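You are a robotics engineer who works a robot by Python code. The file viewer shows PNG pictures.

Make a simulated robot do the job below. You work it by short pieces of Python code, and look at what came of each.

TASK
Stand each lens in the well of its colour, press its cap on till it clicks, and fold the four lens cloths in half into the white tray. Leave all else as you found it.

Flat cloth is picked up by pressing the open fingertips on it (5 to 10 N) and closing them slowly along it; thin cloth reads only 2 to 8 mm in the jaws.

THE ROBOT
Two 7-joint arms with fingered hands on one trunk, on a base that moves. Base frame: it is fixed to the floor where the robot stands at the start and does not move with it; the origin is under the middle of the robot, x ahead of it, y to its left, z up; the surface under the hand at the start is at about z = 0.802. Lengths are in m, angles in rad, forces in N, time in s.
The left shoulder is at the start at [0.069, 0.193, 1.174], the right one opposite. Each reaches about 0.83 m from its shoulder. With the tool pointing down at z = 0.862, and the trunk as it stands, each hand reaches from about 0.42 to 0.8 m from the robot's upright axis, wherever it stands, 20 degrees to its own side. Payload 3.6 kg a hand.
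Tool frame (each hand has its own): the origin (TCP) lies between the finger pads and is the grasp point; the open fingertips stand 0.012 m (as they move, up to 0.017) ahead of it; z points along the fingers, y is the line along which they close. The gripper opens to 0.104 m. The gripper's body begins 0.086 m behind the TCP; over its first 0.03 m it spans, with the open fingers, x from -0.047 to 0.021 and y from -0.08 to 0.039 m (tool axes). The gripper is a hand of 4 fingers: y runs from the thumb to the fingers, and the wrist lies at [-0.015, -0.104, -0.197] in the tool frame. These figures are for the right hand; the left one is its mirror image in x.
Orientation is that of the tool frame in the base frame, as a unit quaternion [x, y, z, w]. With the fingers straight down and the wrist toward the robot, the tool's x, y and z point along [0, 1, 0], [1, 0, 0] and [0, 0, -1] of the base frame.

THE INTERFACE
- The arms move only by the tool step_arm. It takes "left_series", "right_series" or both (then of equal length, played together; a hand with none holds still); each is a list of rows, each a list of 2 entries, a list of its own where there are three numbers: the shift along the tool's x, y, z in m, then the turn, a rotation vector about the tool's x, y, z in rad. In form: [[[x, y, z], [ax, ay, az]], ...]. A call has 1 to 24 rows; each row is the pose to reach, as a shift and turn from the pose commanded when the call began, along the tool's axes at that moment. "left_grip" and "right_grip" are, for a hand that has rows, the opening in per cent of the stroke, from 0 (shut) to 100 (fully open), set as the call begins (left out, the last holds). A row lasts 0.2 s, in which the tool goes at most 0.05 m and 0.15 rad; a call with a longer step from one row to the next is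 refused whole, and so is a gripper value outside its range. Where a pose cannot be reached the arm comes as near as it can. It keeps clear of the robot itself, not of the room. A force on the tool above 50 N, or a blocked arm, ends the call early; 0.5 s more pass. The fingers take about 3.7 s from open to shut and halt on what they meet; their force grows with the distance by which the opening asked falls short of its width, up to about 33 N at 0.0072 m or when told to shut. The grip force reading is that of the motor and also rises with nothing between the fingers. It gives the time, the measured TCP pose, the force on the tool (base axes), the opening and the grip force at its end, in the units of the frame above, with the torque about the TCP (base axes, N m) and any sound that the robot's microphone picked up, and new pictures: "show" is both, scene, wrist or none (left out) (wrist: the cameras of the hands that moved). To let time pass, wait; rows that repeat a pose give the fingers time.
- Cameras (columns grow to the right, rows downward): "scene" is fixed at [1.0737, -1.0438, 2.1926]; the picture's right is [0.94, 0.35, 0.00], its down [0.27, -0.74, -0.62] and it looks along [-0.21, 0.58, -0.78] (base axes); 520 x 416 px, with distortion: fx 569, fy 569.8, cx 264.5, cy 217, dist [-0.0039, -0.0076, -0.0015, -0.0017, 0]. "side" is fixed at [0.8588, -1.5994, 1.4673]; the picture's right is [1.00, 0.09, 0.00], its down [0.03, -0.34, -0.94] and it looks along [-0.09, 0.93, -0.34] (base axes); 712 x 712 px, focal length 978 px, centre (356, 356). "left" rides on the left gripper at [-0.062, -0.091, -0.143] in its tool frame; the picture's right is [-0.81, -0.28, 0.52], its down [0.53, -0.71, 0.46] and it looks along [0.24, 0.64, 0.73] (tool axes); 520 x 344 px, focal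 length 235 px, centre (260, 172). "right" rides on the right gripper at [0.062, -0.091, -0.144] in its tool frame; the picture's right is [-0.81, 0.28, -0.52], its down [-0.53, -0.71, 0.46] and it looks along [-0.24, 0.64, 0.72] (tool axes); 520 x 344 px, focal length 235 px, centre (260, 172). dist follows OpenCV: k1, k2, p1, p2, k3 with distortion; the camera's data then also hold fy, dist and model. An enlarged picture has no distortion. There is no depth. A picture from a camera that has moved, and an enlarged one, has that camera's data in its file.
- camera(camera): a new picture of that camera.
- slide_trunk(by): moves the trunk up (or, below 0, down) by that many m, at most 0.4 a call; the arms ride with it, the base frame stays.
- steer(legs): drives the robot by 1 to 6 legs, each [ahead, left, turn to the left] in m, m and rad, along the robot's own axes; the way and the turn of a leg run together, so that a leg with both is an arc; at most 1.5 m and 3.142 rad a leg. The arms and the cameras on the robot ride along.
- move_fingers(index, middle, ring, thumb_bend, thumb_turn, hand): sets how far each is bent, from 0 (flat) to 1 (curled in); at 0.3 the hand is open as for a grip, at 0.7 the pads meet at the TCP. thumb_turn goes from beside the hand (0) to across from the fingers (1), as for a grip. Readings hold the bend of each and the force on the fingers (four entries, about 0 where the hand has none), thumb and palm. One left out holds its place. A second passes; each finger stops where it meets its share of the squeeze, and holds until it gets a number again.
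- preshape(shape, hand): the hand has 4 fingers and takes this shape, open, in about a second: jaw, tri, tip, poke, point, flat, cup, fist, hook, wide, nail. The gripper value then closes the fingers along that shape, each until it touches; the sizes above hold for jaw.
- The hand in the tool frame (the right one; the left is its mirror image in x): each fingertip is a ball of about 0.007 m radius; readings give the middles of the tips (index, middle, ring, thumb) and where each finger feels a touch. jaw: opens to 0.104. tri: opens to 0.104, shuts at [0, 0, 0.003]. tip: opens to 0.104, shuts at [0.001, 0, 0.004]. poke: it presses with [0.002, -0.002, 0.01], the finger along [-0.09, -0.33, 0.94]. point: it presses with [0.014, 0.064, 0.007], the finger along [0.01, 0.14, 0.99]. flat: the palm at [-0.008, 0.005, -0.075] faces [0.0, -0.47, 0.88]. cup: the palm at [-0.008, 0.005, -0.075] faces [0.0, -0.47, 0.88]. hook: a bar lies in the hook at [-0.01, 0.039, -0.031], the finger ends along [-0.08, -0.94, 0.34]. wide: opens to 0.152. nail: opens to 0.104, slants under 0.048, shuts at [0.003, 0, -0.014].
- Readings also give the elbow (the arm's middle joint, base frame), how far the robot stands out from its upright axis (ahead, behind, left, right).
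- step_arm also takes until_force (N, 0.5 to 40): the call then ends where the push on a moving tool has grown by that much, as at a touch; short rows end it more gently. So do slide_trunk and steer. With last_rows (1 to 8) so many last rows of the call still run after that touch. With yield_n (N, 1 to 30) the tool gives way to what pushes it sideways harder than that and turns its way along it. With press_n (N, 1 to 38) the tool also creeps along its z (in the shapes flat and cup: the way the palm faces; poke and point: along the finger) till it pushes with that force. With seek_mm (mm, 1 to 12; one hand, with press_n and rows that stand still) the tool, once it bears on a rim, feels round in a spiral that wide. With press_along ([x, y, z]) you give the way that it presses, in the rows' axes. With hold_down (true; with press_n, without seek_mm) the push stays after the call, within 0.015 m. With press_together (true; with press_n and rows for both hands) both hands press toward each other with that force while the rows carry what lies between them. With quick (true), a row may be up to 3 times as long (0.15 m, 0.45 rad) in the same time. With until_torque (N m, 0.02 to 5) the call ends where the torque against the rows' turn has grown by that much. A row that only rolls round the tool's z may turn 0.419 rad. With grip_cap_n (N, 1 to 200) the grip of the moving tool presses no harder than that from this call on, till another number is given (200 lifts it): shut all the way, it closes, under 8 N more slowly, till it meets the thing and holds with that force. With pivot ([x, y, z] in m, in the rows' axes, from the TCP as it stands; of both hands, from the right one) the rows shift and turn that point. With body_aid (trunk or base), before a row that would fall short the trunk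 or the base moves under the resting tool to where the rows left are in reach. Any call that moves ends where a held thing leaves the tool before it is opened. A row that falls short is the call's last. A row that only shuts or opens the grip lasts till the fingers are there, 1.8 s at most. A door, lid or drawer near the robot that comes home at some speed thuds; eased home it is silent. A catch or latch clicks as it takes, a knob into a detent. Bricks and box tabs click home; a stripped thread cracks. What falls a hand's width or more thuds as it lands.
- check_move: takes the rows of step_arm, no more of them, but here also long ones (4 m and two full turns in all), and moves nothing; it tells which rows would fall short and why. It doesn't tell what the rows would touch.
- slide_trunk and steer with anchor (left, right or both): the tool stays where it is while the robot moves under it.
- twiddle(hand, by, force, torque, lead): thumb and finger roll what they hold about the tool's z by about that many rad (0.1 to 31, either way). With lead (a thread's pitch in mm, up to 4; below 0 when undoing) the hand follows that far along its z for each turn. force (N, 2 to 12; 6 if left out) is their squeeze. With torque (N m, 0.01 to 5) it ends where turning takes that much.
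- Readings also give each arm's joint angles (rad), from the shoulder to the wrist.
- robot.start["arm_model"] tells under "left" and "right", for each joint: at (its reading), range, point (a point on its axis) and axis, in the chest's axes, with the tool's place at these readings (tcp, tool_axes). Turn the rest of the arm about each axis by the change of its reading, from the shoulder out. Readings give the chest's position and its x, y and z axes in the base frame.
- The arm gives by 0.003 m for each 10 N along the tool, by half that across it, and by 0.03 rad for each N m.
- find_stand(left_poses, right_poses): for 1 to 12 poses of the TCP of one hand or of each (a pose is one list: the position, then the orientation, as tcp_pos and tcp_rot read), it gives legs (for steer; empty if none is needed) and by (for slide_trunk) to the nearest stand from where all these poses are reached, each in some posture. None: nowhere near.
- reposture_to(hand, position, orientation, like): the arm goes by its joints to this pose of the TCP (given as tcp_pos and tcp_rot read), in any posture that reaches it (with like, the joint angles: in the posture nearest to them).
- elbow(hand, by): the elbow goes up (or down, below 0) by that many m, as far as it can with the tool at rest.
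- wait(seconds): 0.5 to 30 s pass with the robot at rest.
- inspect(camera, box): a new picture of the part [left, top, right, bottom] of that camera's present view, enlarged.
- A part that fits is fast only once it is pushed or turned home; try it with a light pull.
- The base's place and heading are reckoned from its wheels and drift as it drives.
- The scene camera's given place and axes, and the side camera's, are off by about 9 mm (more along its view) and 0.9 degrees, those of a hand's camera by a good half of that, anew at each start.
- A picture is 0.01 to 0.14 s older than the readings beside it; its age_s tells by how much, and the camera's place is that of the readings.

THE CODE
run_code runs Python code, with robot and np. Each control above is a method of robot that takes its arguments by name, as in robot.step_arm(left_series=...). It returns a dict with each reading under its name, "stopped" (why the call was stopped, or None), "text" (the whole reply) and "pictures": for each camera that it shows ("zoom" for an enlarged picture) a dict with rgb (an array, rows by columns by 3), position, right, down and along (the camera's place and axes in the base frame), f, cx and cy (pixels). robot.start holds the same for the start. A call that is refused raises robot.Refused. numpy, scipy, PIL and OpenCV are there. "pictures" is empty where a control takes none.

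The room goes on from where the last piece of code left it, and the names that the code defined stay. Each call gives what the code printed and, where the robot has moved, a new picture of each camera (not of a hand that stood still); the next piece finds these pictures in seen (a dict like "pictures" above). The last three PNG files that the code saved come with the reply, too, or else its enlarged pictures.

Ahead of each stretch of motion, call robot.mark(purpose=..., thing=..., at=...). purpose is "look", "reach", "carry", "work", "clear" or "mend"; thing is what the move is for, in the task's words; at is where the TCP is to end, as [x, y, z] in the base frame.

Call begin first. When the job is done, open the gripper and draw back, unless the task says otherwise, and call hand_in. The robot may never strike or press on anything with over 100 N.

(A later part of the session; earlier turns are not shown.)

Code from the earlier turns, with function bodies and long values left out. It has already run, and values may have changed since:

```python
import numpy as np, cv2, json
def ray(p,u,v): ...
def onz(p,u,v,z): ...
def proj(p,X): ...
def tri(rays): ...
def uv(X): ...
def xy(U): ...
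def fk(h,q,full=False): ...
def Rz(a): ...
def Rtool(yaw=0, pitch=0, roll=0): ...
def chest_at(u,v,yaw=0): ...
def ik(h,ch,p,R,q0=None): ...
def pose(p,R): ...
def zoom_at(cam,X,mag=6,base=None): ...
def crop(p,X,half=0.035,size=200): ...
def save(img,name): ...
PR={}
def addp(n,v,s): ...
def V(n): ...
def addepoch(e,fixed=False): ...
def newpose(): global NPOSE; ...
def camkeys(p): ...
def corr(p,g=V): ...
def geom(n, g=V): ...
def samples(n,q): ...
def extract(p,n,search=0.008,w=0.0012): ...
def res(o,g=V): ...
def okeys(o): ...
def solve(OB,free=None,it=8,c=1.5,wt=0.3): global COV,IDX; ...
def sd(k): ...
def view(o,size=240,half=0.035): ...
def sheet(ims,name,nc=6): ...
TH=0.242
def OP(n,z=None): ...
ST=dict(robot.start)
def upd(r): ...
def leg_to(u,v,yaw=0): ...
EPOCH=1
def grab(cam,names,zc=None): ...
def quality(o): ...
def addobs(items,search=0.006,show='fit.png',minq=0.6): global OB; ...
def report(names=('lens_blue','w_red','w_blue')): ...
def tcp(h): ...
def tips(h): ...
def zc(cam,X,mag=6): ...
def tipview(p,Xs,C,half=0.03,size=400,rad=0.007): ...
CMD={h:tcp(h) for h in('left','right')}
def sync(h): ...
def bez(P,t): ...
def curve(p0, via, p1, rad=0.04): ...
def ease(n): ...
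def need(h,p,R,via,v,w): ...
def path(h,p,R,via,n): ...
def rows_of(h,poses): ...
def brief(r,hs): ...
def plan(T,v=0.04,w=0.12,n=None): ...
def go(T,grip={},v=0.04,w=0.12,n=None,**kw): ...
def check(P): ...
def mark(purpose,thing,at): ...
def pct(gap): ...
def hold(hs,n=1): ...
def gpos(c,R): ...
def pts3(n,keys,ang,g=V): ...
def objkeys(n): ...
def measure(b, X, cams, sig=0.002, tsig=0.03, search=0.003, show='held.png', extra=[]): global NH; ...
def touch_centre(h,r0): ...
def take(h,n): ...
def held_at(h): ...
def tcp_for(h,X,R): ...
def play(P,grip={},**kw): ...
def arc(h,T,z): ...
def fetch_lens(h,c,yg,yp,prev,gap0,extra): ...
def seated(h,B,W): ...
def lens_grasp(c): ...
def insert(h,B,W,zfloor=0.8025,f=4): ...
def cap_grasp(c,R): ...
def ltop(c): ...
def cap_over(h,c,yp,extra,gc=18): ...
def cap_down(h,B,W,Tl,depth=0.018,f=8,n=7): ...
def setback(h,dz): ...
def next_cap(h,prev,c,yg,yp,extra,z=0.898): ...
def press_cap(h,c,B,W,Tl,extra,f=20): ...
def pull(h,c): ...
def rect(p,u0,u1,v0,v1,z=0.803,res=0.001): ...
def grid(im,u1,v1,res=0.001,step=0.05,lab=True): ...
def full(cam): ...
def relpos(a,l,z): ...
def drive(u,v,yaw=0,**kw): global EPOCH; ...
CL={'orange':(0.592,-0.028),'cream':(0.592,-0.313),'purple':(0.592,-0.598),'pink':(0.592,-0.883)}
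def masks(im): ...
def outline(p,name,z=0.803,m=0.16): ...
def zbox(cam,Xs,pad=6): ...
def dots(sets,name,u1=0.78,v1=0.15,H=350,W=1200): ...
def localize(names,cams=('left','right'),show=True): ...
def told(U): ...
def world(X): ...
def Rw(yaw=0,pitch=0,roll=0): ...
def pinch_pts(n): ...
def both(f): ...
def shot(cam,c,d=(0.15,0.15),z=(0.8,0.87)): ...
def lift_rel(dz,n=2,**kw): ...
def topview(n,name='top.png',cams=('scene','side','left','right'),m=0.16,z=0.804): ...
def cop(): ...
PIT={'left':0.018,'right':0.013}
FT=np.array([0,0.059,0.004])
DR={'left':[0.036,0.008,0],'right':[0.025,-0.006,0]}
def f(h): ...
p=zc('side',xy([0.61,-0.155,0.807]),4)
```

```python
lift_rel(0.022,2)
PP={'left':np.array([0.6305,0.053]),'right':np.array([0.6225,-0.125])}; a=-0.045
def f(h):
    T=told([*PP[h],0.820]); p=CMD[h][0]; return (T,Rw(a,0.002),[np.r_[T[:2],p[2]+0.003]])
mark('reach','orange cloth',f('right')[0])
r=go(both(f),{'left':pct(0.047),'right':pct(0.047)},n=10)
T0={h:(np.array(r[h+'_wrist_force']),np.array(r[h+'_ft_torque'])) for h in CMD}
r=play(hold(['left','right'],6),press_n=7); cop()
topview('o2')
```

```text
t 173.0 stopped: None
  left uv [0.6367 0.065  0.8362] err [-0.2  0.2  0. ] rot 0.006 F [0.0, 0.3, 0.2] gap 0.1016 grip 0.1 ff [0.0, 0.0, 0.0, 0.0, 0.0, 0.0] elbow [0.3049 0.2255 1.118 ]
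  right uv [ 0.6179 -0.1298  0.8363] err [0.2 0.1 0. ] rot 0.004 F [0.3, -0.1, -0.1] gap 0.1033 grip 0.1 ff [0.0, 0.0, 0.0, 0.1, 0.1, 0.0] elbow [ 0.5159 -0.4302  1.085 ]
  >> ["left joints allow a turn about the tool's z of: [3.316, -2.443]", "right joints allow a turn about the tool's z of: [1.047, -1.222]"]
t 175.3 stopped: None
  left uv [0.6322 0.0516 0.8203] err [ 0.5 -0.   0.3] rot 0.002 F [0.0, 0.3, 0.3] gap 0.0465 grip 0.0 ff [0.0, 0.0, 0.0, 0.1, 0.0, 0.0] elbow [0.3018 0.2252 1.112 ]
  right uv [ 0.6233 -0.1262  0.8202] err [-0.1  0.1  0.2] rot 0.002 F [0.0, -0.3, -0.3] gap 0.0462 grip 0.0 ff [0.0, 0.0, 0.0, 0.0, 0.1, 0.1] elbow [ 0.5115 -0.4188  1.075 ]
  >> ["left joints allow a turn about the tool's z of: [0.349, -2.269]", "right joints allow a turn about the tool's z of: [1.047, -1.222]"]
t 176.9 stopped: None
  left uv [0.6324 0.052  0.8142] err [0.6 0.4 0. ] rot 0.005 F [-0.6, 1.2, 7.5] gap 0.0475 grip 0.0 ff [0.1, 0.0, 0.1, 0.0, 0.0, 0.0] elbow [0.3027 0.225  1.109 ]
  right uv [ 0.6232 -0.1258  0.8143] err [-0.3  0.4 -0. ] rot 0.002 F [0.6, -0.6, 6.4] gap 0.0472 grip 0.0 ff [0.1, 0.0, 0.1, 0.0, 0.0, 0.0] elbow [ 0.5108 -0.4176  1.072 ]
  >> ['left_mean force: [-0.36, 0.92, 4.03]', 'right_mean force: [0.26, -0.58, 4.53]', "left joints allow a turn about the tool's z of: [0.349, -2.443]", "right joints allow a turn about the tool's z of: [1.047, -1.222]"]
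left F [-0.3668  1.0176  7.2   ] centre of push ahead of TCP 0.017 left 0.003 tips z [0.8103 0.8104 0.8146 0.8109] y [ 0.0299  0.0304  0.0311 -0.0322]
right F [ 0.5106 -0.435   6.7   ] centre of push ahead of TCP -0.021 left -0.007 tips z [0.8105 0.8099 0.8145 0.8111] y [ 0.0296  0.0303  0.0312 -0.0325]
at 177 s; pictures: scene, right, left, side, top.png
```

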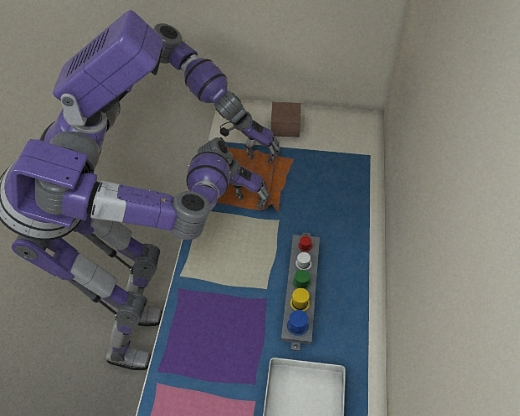

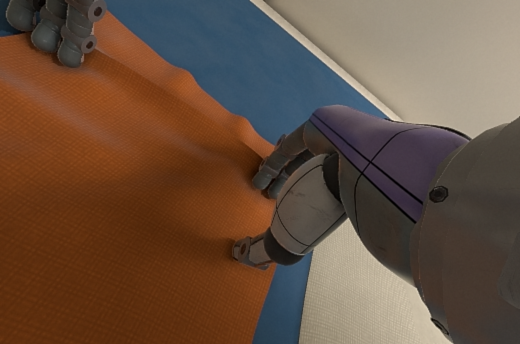

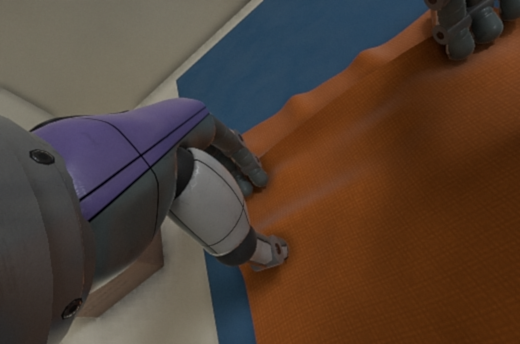

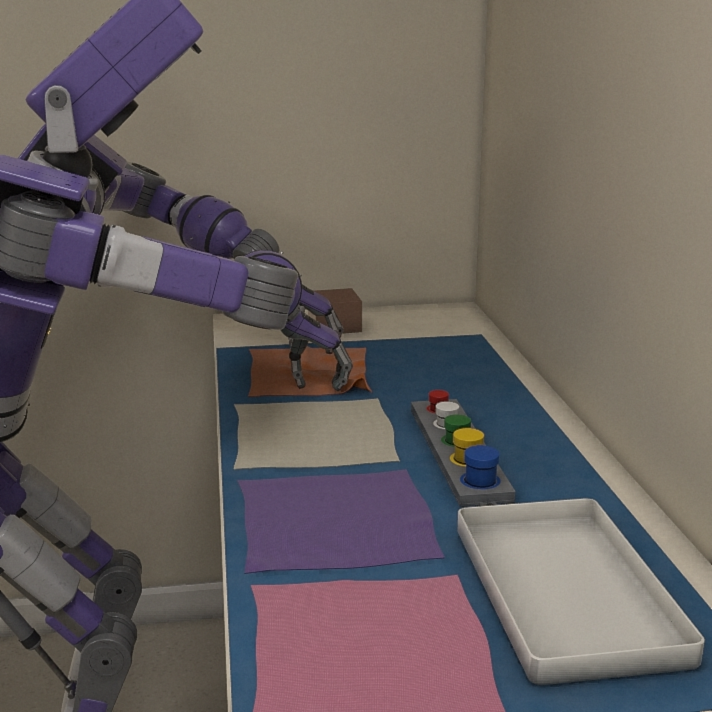

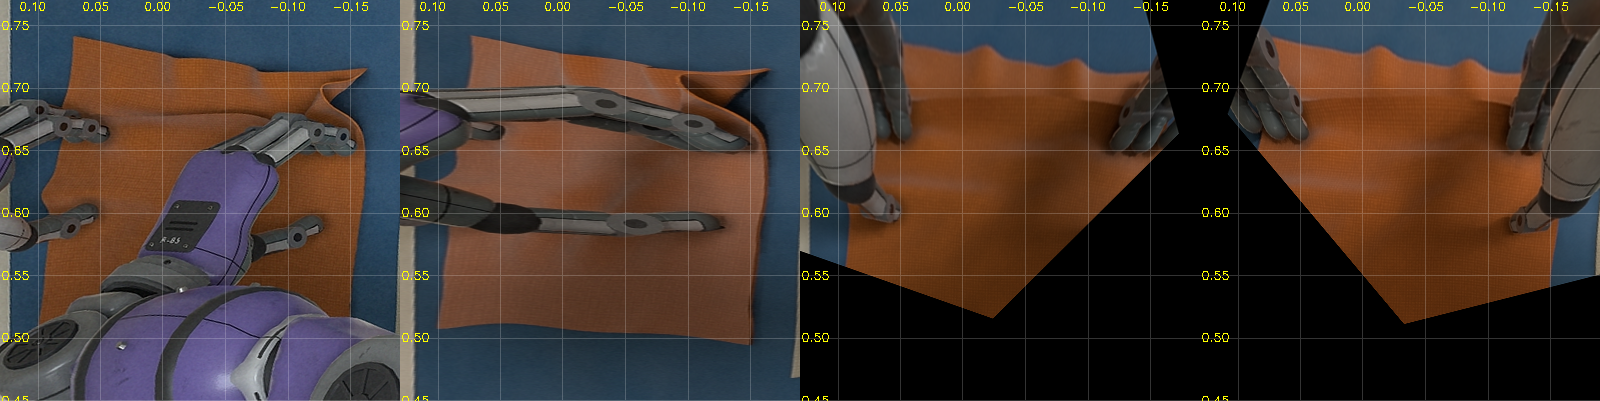

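```python
mark('work','orange cloth',tcp('right')[0])
PIT={'left':0.004,'right':-0.007}
r=play(both(lambda h:[(CMD[h][0],Rw(a,PIT[h]))]*16),{'left':0,'right':0},press_n=7,grip_cap_n=7.5); cop()
p=zc('side',xy([0.61,-0.155,0.807]),4); save(p['rgb'],'a.png'); topview('o2')
```

```text
t 180.6 stopped: None
  left uv [0.6334 0.0511 0.8135] err [ 1.8 -0.2  0. ] rot 0.008 F [1.4, 0.0, 7.4] gap 0.0221 grip 7.8 ff [0.1, 0.0, 0.0, 0.0, 0.0, 0.0] elbow [0.3027 0.225  1.108 ]
  right uv [ 0.6259 -0.1255  0.8133] err [ 2.2  1.3 -0. ] rot 0.009 F [3.1, 1.3, 7.5] gap 0.0228 grip 6.9 ff [0.0, 0.1, 0.0, 0.0, 0.0, 0.1] elbow [ 0.5108 -0.4176  1.072 ]
  >> ['left_mean force: [0.91, -0.03, 6.83]', 'right_mean force: [1.6, 0.65, 6.64]', "left joints allow a turn about the tool's z of: [0.349, -2.443]", "right joints allow a turn about the tool's z of: [1.047, -1.222]"]
left F [ 1.2873 -0.6268  7.1   ] centre of push ahead of TCP 0.011 left 0.002 tips z [0.8114 0.81   0.8135 0.8133] y [ 0.0151  0.0225  0.0164 -0.0062]
right F [3.3931 0.8105 7.8   ] centre of push ahead of TCP 0.008 left -0.007 tips z [0.8101 0.8104 0.8145 0.8135] y [ 0.0158  0.0219  0.0168 -0.0057]
at 181 s; pictures: scene, right, left, side, a.png, top.png
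```

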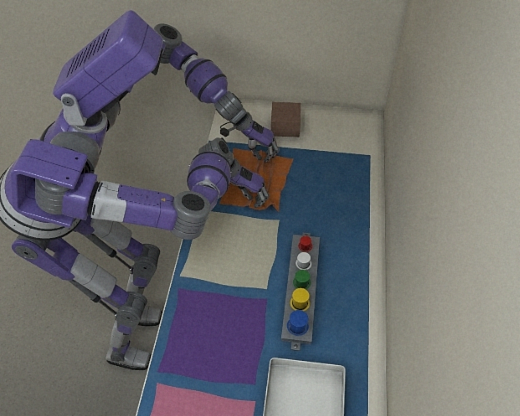

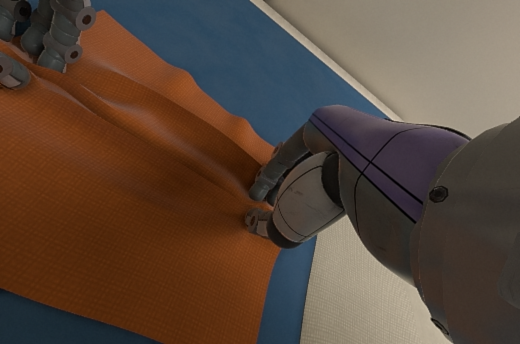

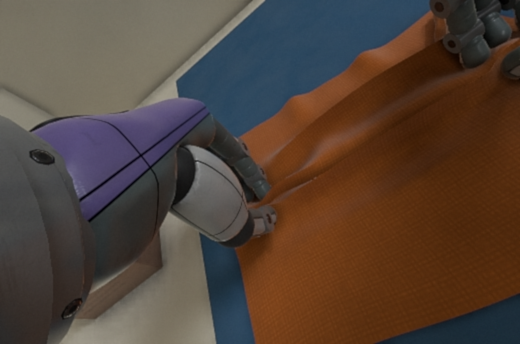

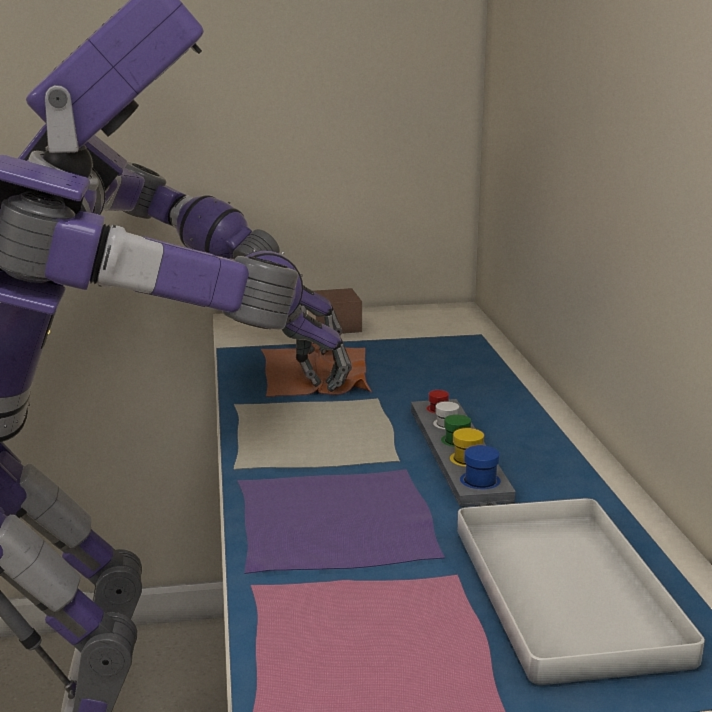

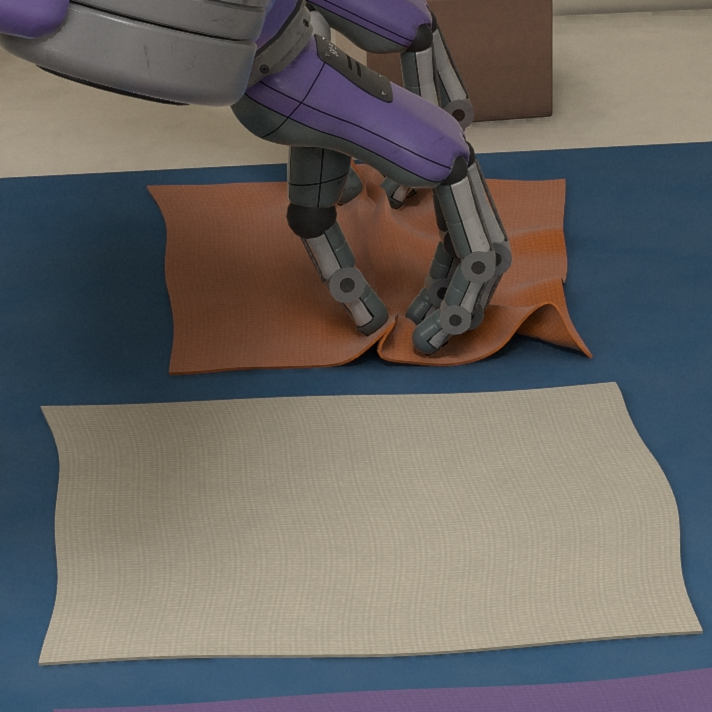

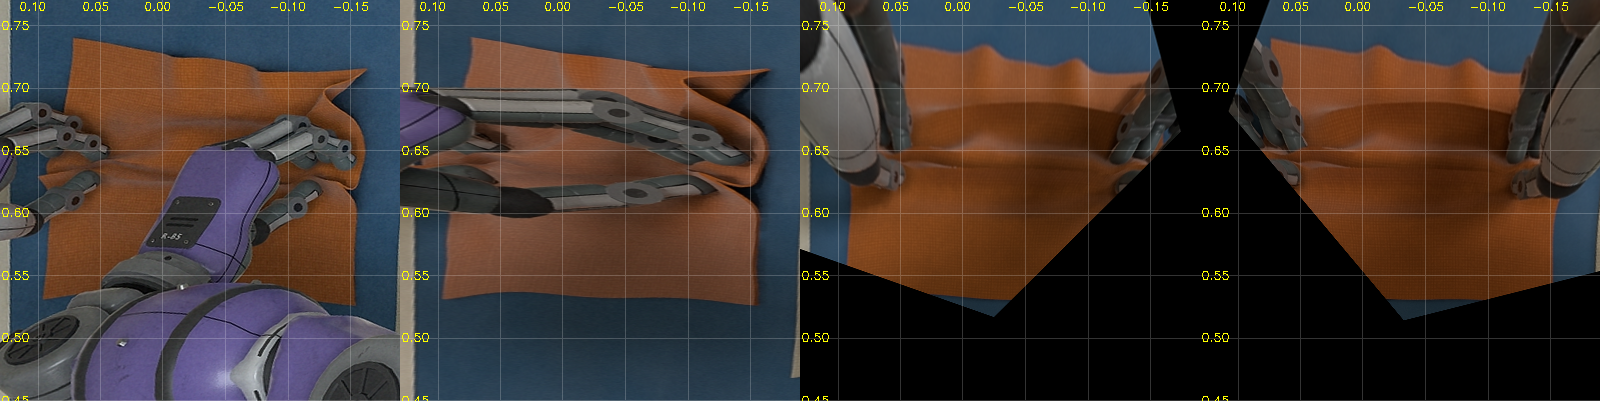

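```python
r=play(hold(['left','right'],6),{'left':0,'right':0},press_n=5,grip_cap_n=20); cop()
p=zc('side',xy([0.61,-0.155,0.807]),6); save(p['rgb'],'a.png'); topview('o2')
```

```text
t 182.5 stopped: None
  left uv [0.633  0.0515 0.8141] err [1.3 0.1 0. ] rot 0.004 F [1.8, 0.3, 5.3] gap 0.0112 grip 20.9 ff [0.0, 0.1, 0.0, 0.0, 0.0, 0.0] elbow [0.3027 0.225  1.108 ]
  right uv [ 0.6253 -0.1264  0.8143] err [ 1.9  0.3 -0. ] rot 0.008 F [2.9, 0.1, 5.3] gap 0.0116 grip 20.3 ff [0.0, 0.1, 0.0, 0.1, 0.1, 0.0] elbow [ 0.5106 -0.4186  1.073 ]
  >> ['left_mean force: [0.88, -0.02, 5.53]', 'right_mean force: [2.73, 0.17, 5.83]', "left joints allow a turn about the tool's z of: [0.349, -2.443]", "right joints allow a turn about the tool's z of: [1.047, -1.222]"]
left F [ 1.7475 -0.4314  5.    ] centre of push ahead of TCP -0.002 left 0.000 tips z [0.8114 0.8121 0.8138 0.8142] y [ 0.0138  0.0135  0.0123 -0.0014]
right F [ 2.9114 -0.3066  5.6   ] centre of push ahead of TCP 0.005 left -0.000 tips z [0.8111 0.8119 0.8143 0.8169] y [0.0144 0.0145 0.011  0.0041]
at 183 s; pictures: scene, right, left, side, a.png, top.png
```

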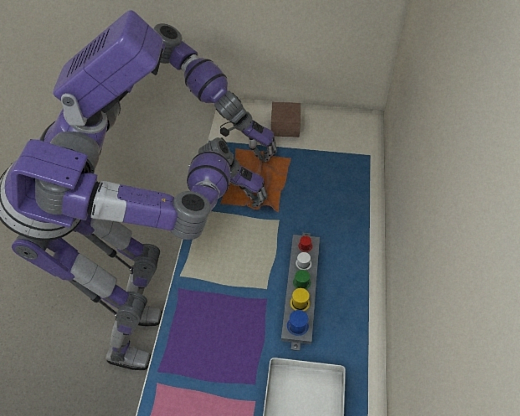

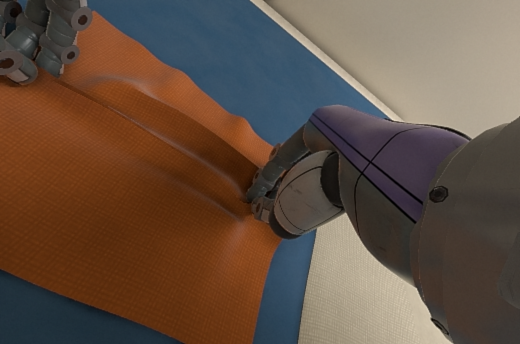

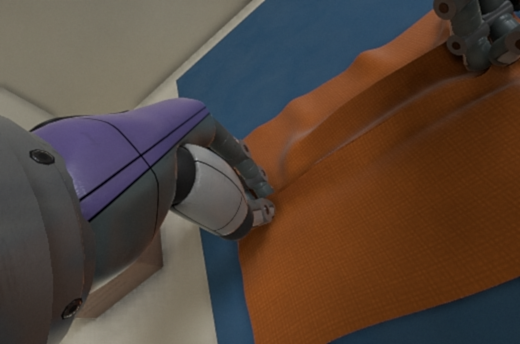

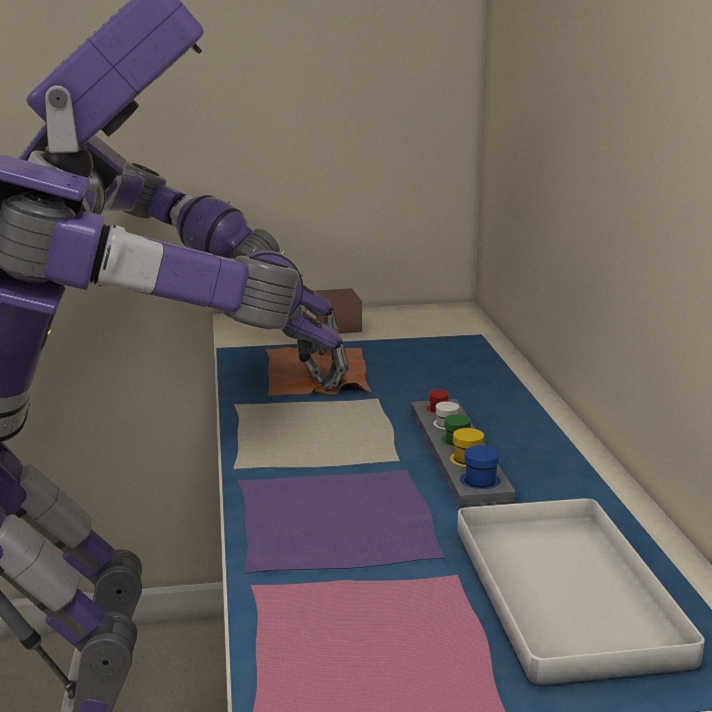

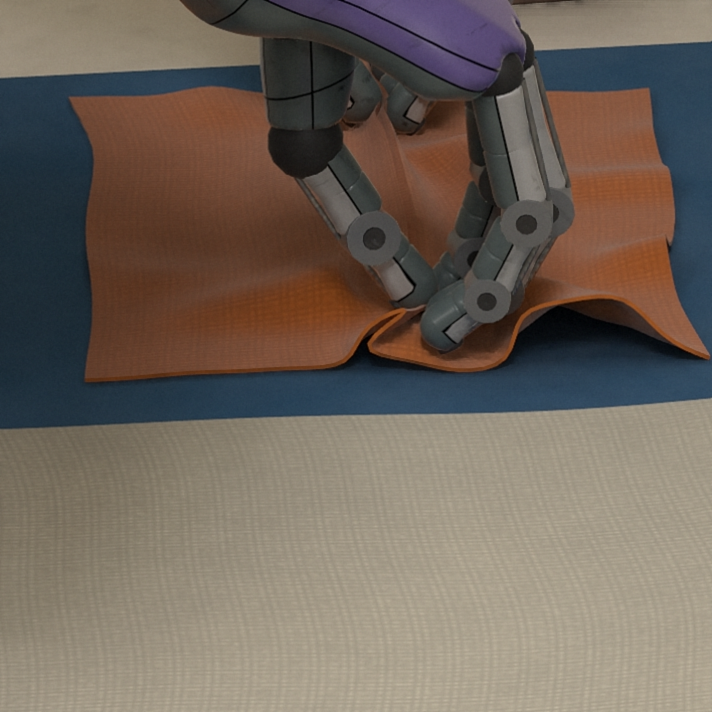

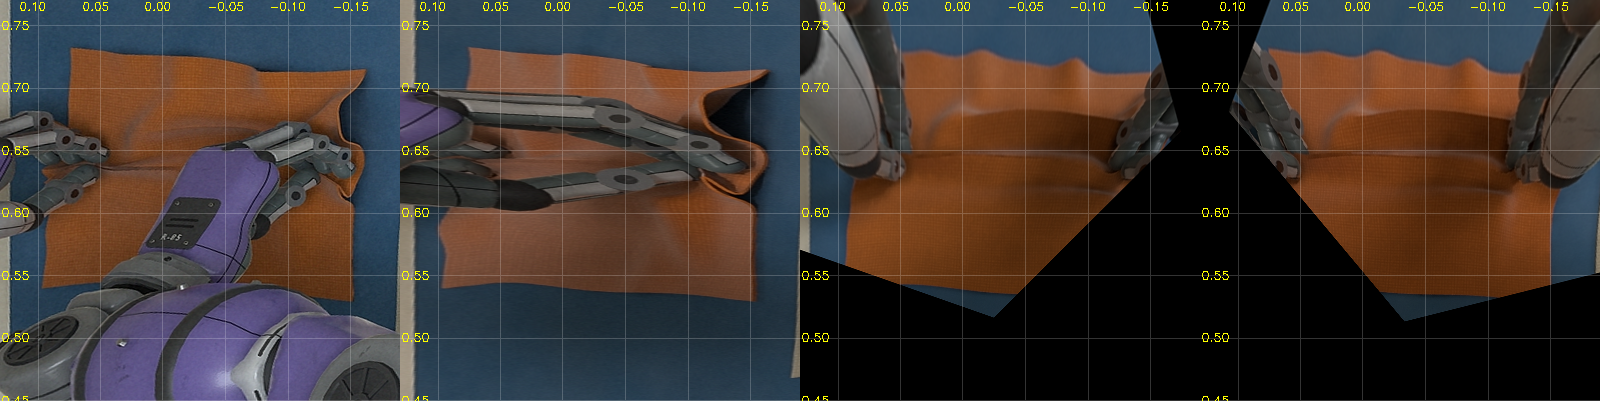

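```python
mark('carry','orange cloth',told([0.808,-0.91,0.82]))
r=lift_rel(0.033,6); print(r['left_fingertips'],r['right_fingertips'])
p=zc('side',xy([0.62,-0.13,0.82]),5); save(p['rgb'],'a.png')
```

```text
t 184.4 stopped: None
  left uv [0.6314 0.0517 0.844 ] err [-0.3 -0.1  0. ] rot 0.003 F [-0.2, 0.1, 0.2] gap 0.0096 grip 19.5 ff [0.0, 0.0, 0.0, 0.0, 0.1, 0.0] elbow [0.2974 0.2284 1.12  ]
  right uv [ 0.6235 -0.1259  0.8444] err [0.  0.4 0. ] rot 0.004 F [-0.5, 0.0, -0.2] gap 0.0073 grip 20.1 ff [0.0, 0.0, 0.1, 0.0, 0.1, 0.0] elbow [ 0.5162 -0.421   1.089 ]
  >> ["left joints allow a turn about the tool's z of: [3.491, -2.269]", "right joints allow a turn about the tool's z of: [1.047, -1.222]"]
[[-0.0072, 0.0128, 0.0043], [0.0104, 0.0135, 0.0008], [0.0279, 0.01, 0.0004], [-0.0023, -0.0011, 0.0005]] [[0.0072, 0.0092, 0.003], [-0.0109, 0.013, 0.0019], [-0.0262, 0.0097, 0.0014], [-0.0023, 0.0072, -0.0039]]
at 184 s; pictures: scene, right, left, side, a.png
```

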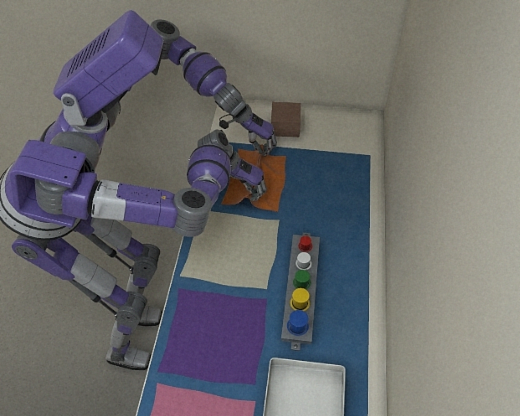

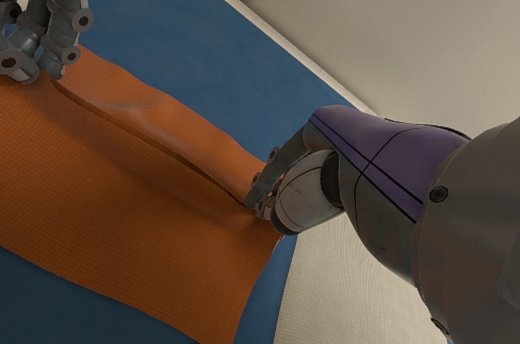

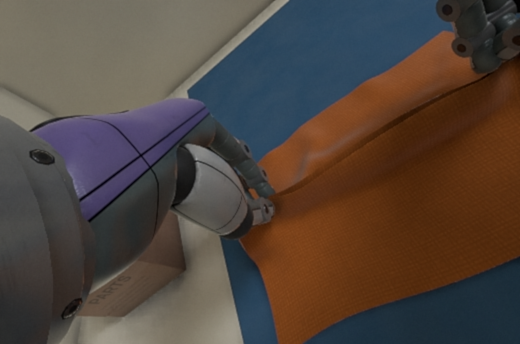

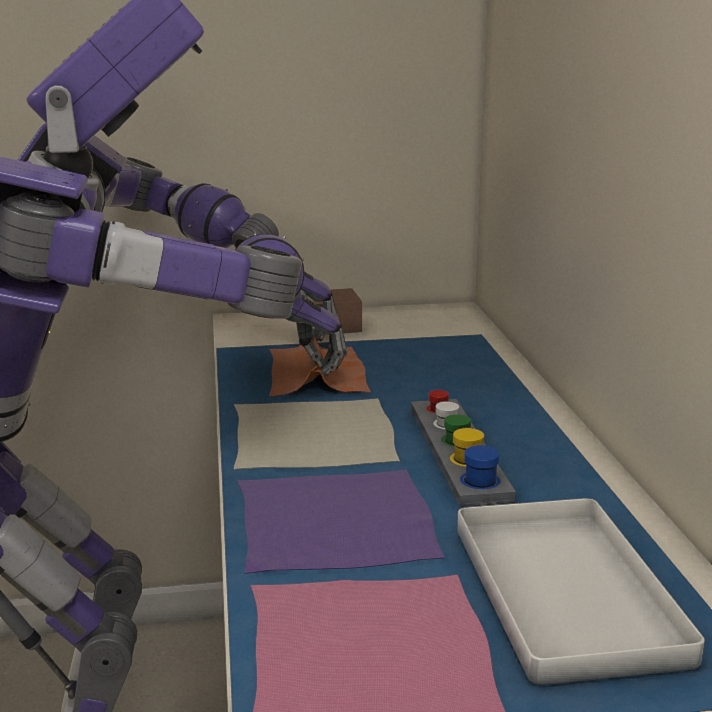

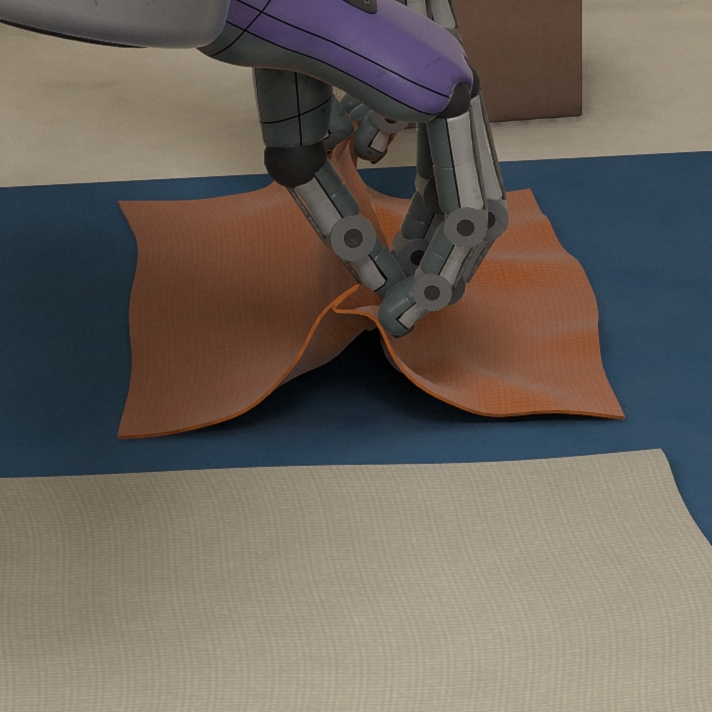

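```python
r=lift_rel(0.118,9,grip_cap_n=14); print(r['left_fingertips'],r['right_fingertips'])
p=zc('side',xy([0.63,-0.10,0.89]),4); save(p['rgb'],'a.png')
p=zc('scene',xy([0.63,-0.04,0.89]),4); save(p['rgb'],'b.png')
```

```text
t 186.9 stopped: None
  left uv [0.6315 0.0516 0.9625] err [-0.2 -0.2  0. ] rot 0.001 F [0.0, -0.1, 0.3] gap 0.0069 grip 13.9 ff [0.0, 0.1, 0.1, 0.0, 0.0, 0.0] elbow [0.2886 0.2347 1.15  ]
  right uv [ 0.6239 -0.1265  0.9623] err [ 0.5 -0.1  0. ] rot 0.003 F [0.0, 0.1, -0.3] gap 0.0053 grip 14.0 ff [0.0, 0.0, 0.0, 0.1, 0.1, 0.1] elbow [ 0.5273 -0.4258  1.154 ]
  >> ["left joints allow a turn about the tool's z of: [3.491, -2.269]", "right joints allow a turn about the tool's z of: [1.047, -1.222]"]
[[-0.0048, 0.0126, 0.004], [0.0111, 0.0125, 0.0021], [0.0278, 0.0082, 0.0006], [-0.0004, -0.0012, 0.001]] [[0.0075, 0.0088, 0.0028], [-0.0111, 0.012, 0.0028], [-0.0285, 0.0083, 0.0014], [-0.0023, 0.0065, -0.0018]]
at 187 s; pictures: scene, right, left, side, a.png, b.png
```

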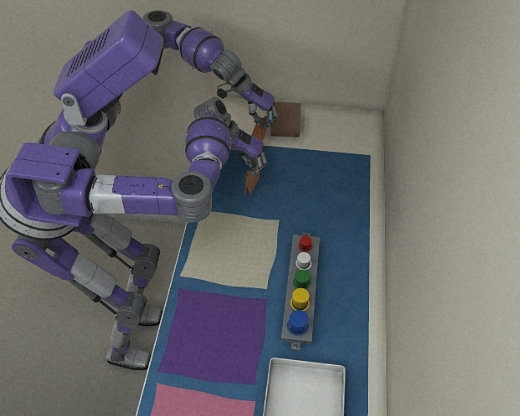

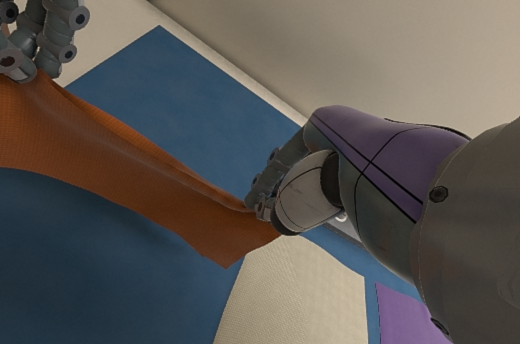

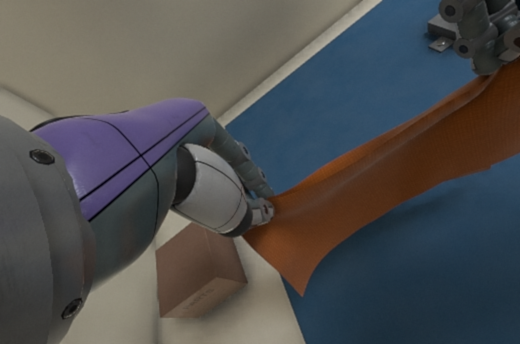

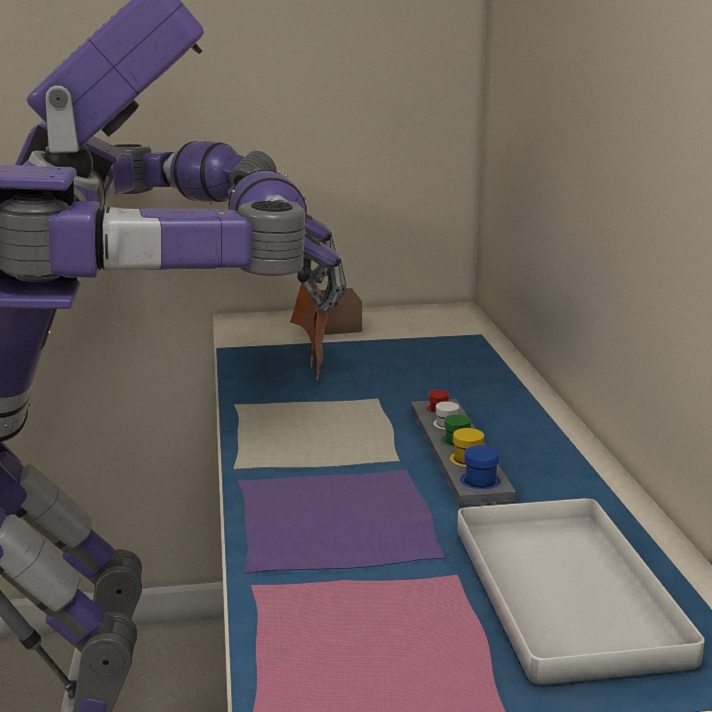

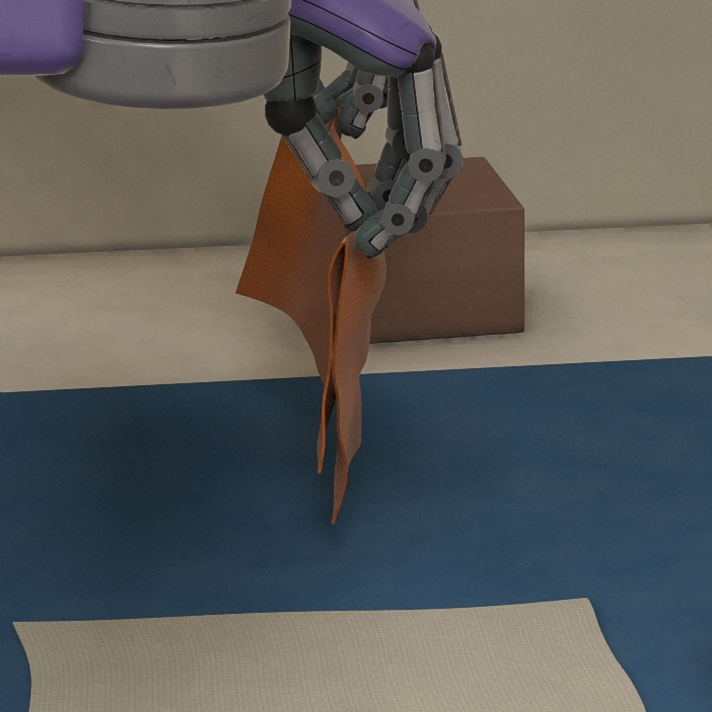

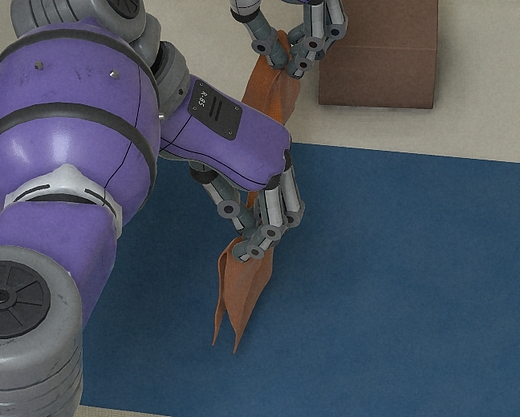

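```python
ps=zc('side',xy([0.63,-0.10,0.89]),4); pc=zc('scene',xy([0.63,-0.04,0.89]),4); pl_=full('left'); pr_=full('right')
def T3(*a):
    X,e=tri([ray(corr(p),u,v) for p,u,v in a]); return uv(X),np.round(e,4)
print('near right',T3((ps,320,473),(pc,213,347),(pr_,226,268)))
print('far right',T3((ps,334,523),(pc,235,353)))
print('near left',T3((ps,236,292),(pl_,303,296)))
print('top right',T3((ps,345,240),(pc,228,247)))
for h in CMD: print(h,uv(world(tcp(h)[0])))
x,y,hh=ST['robot x, y, heading']; hd=hh-TH
def relT(a_,l,z,pitch): return {h:(relpos(a_,l+s*0.089,z),Rtool(hd,pitch)) for h,s in(('left',1),('right',-1))}
def chain(*Ts):
    keep=dict(CMD); out={h:[] for h in CMD}
    for T in Ts:
        P=plan(T,v=0.09,w=0.3)
        for h in P: out[h]+=P[h]; CMD[h]=P[h][-1]
    CMD.update(keep); return out
for U in(0.15,0.19):
    P=chain(relT(0.52,0,0.975,0.2),relT(0.92-U,0,0.97,0.35),relT(0.915-U,0,0.92,0.4),relT(0.805-U,0,0.82,0.55)); print(len(P['left'])); check(P)
```

```text
near right (array([ 0.6073, -0.1549,  0.8536]), array([0.0011, 0.0012, 0.0006]))
far right (array([ 0.6181, -0.1306,  0.8198]), array([0.0028, 0.0028]))
near left (array([0.589 , 0.0842, 0.8623]), array([0.0014, 0.0014]))
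top right (array([ 0.6205, -0.1499,  0.9607]), array([0.0001, 0.0001]))
left [0.6303 0.0528 0.9625]
right [ 0.623  -0.1252  0.9623]
11
right hand would fall short: row 11 (row 11: joint 3, 5 at its end (1 is at the shoulder); short by 0.071 m and 0.07 rad; another posture of the arm reaches the last pose; with body_aid the robot looks for a place from which the rows are in reach)
left fingertips at the last pose, as now bent (base frame): [[0.837, 0.018, 0.823], [0.832, 0.034, 0.825], [0.823, 0.049, 0.824], [0.823, 0.019, 0.818]]
right fingertips at the last pose, as now bent (base frame): [[0.871, -0.144, 0.821], [0.878, -0.161, 0.823], [0.878, -0.178, 0.823], [0.868, -0.154, 0.824]]
11
right hand would fall short: row 10, 11 (row 10: joint 3, 5 at its end (1 is at the shoulder); short by 0.01 m and 0.017 rad; another posture of the arm reaches the last pose; with body_aid the robot looks for a place from which the rows are in reach)
left fingertips at the last pose, as now bent (base frame): [[0.798, 0.009, 0.823], [0.793, 0.024, 0.825], [0.784, 0.04, 0.824], [0.784, 0.01, 0.818]]
right fingertips at the last pose, as now bent (base frame): [[0.832, -0.153, 0.821], [0.839, -0.17, 0.823], [0.839, -0.188, 0.823], [0.83, -0.163, 0.824]]
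at 188 s; pictures: scene, side, 584_zoom.png, 586_zoom.png
```

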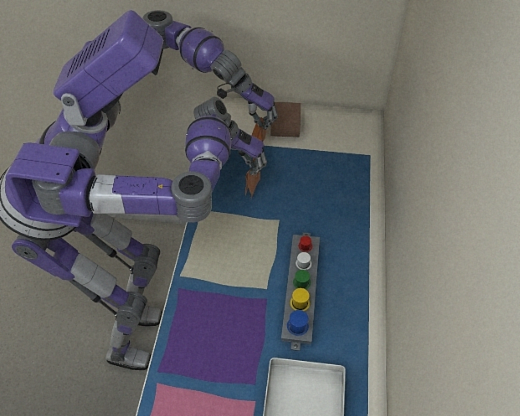

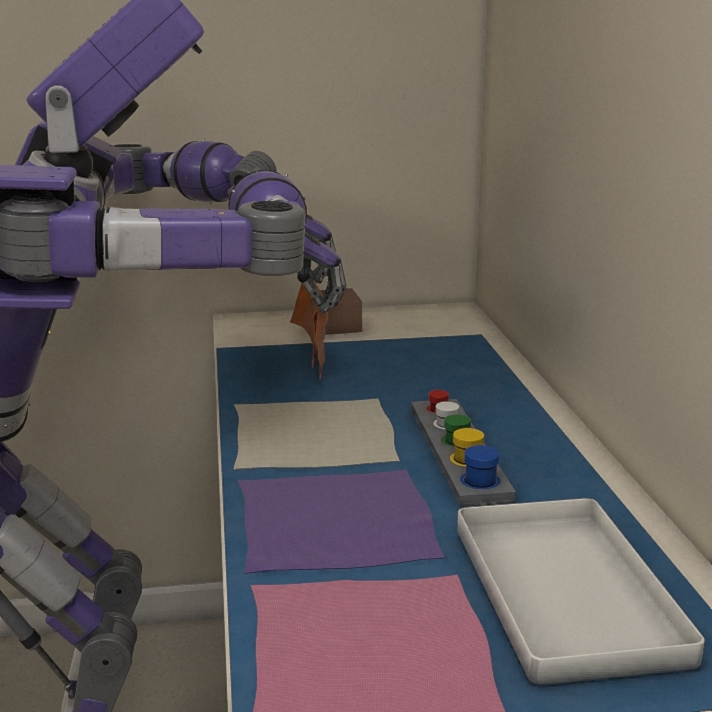

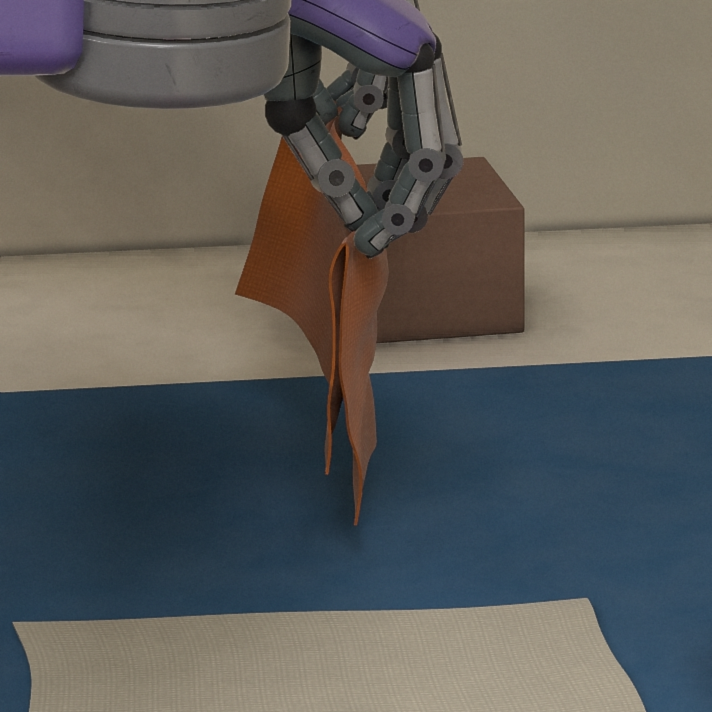

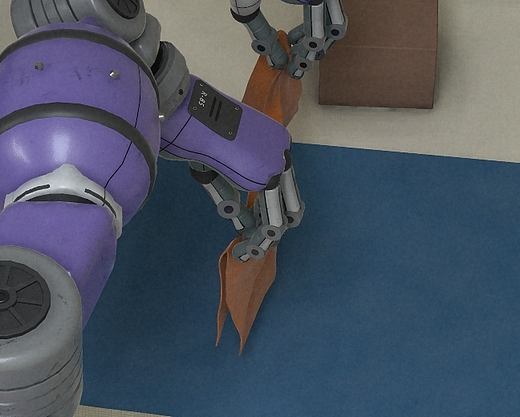

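```python
print(ST['left_joint angles'],ST['right_joint angles'])
def chain(*Ts,v=0.06):
    keep=dict(CMD); out={h:[] for h in CMD}
    for T in Ts:
        P=plan(T,v=v,w=0.3)
        for h in P: out[h]+=P[h]; CMD[h]=P[h][-1]
    CMD.update(keep); return out
def chk(P): return robot.check_move(**{h+'_series':rows_of(h,P[h]) for h in P})['text'].split('\nleft fingertips')[0][:230]
for U,l,pit in((0.15,0,0.4),(0.15,0,0.3),(0.19,0,0.4),(0.19,0,0.3),(0.17,-0.1,0.4),(0.17,-0.1,0.3),(0.22,0,0.35),(0.17,0.1,0.3)):
    P=chain(relT(0.52,l,0.985,0.1),relT(0.92-U,l,0.985,pit),relT(0.915-U,l,0.93,pit),relT(0.80-U,l,0.82,pit)); print(U,l,pit,len(P['left']),chk(P))
```

```text
[1.552, 1.421, -1.072, 2.136, 1.087, -1.105, 0.747] [1.991, -0.005, -1.55, 1.696, -2.264, 1.7, -1.449]
0.15 0 0.4 21 right hand would fall short: row 21 (row 21: joint 3, 5 at its end (1 is at the shoulder); short by 0.018 m and 0.0 rad; another posture of the arm reaches the last pose; with body_aid the robot looks for a place from which the ro
0.15 0 0.3 21 every row is in reach
0.19 0 0.4 19 right hand would fall short: row 18, 19 (row 18: joint 3, 5 at its end (1 is at the shoulder); short by 0.01 m and 0.017 rad; another posture of the arm reaches the last pose; with body_aid the robot looks for a place from which t
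0.19 0 0.3 19 every row is in reach
0.17 -0.1 0.4 21 right hand would fall short: row 19, 20, 21 (row 19: joint 5 at its end (1 is at the shoulder); short by 0.008 m and 0.0 rad; another posture of the arm reaches the last pose; with body_aid the robot looks for a place from which t
0.17 -0.1 0.3 21 right hand would fall short: row 21 (row 21: joint 5 at its end (1 is at the shoulder); short by 0.013 m and 0.0 rad; another posture of the arm reaches the last pose; with body_aid the robot looks for a place from which the rows 
0.22 0 0.35 19 right hand would fall short: row 19 (row 19: joint 3, 5 at its end (1 is at the shoulder); short by 0.013 m and 0.017 rad; another posture of the arm reaches the last pose; with body_aid the robot looks for a place from which the 
0.17 0.1 0.3 16 every row is in reach
at 188 s; pictures: scene, side
```

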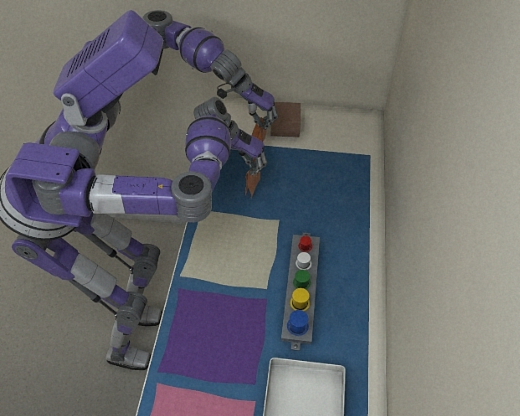

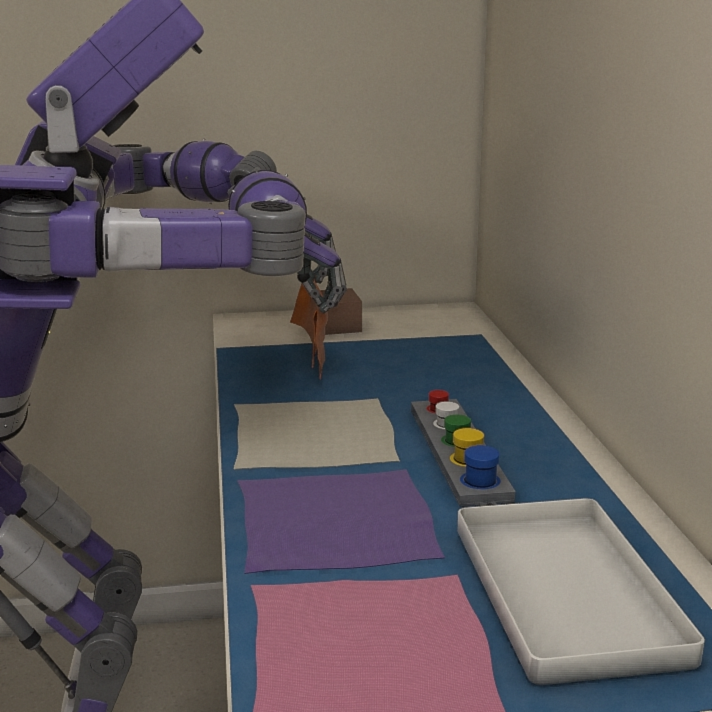

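```python
for U,l,pit in((0.17,0,0.1),(0.17,-0.07,0.1),(0.19,-0.07,0.1),(0.19,-0.12,0.1)):
    P=chain(relT(0.51,l,0.985,0.1),relT(0.78-U,l,0.945,pit),relT(0.85-U,l,0.88,pit),relT(0.895-U,l,0.82,pit)); print(U,l,pit,len(P['left']),chk(P))
```

```text
0.17 0 0.1 14 every row is in reach
0.17 -0.07 0.1 15 every row is in reach
0.19 -0.07 0.1 15 every row is in reach
0.19 -0.12 0.1 15 every row is in reach
at 188 s; pictures: scene, side
```

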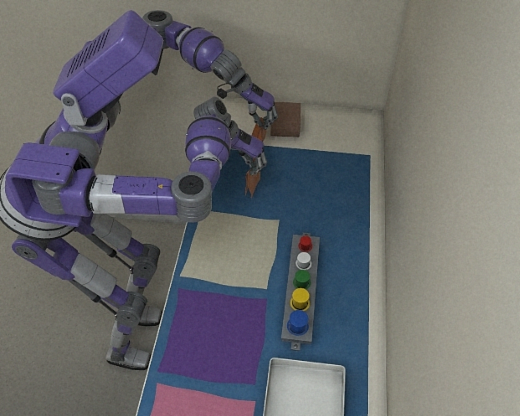

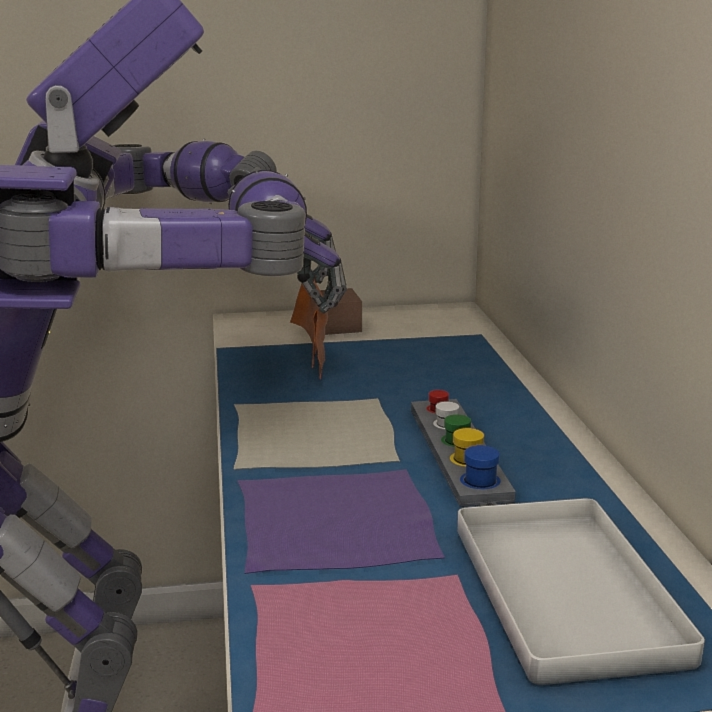

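```python
def drive(u,v,yaw=0,**kw):
    global EPOCH
    x0,y0,h0=ST['robot x, y, heading']; m0={h:tcp(h) for h in CMD}
    e=[V(f'E{EPOCH}.{j}') for j in range(3)]; T=uv(told([u,v,0]))
    r=upd(robot.steer(legs=[leg_to(T[0],T[1],yaw-e[2])],**kw)); x1,y1,h1=ST['robot x, y, heading']; D=Rz(h1-h0)
    for h in CMD: CMD[h]=(tcp(h)[0]+D@(CMD[h][0]-m0[h][0]),D@CMD[h][1])
    brief(r,['left','right']); print('base',uv([x1,y1]),h1-TH,r['stands out'])
    EPOCH+=1; addepoch(EPOCH)
    for j in range(3): PR[f'E{EPOCH}.{j}'][0]=PR[f'E{EPOCH}.{j}'][1]=e[j]
    return r
mark('carry','orange cloth',told([0.888,-0.909,0.82]))
r=go(relT(0.50,-0.08,0.975,0.08),v=0.033)
assert not r['stopped']
r=drive(0.17,-0.74)
localize(['purple','pink'])
for h in CMD: print(h,uv(world(tcp(h)[0])))
```

```text
t 191.4 stopped: None
  left uv [ 0.6483 -0.2563  0.9742] err [ 0.7  0.6 -0.8] rot 0.004 F [-0.3, -0.1, 0.0] gap 0.0069 grip 14.1 ff [0.0, 0.0, 0.1, 0.1, 0.0, 0.1] elbow [0.5007 0.0381 1.091 ]
  right uv [ 0.6471 -0.435   0.9746] err [ 1.1  0.1 -0.4] rot 0.006 F [-0.2, 0.2, -0.2] gap 0.0053 grip 14.1 ff [0.0, 0.1, 0.0, 0.0, 0.0, 0.0] elbow [ 0.3999 -0.7085  1.159 ]
  >> ["left joints allow a turn about the tool's z of: [4.014, -1.745]", "right joints allow a turn about the tool's z of: [5.236, -0.698]"]
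t 196.2 stopped: None
  left uv [ 0.6693 -0.7522  0.9743] err [ 0.7  0.6 -0.8] rot 0.003 F [0.1, 0.1, 0.2] gap 0.0069 grip 14.1 ff [0.1, 0.0, 0.0, 0.0, 0.0, 0.0] elbow [ 0.5262 -0.4554  1.091 ]
  right uv [ 0.666  -0.9301  0.9747] err [ 1.1  0.  -0.4] rot 0.005 F [0.0, -0.1, -0.1] gap 0.0053 grip 13.8 ff [0.1, 0.1, 0.0, 0.0, 0.0, 0.0] elbow [ 0.4154 -1.2005  1.159 ]
base [ 0.1667 -0.7531] -0.01999999999999999 [0.55, 0.26, 0.37, 0.51]
drift [-0.0068  0.0083  0.0055] n 562 med res 0.0006847482003954808
left [ 0.6673 -0.743   0.9743]
right [ 0.6649 -0.9209  0.9747]
at 196 s; pictures: scene, right, left, side, loc.png
```

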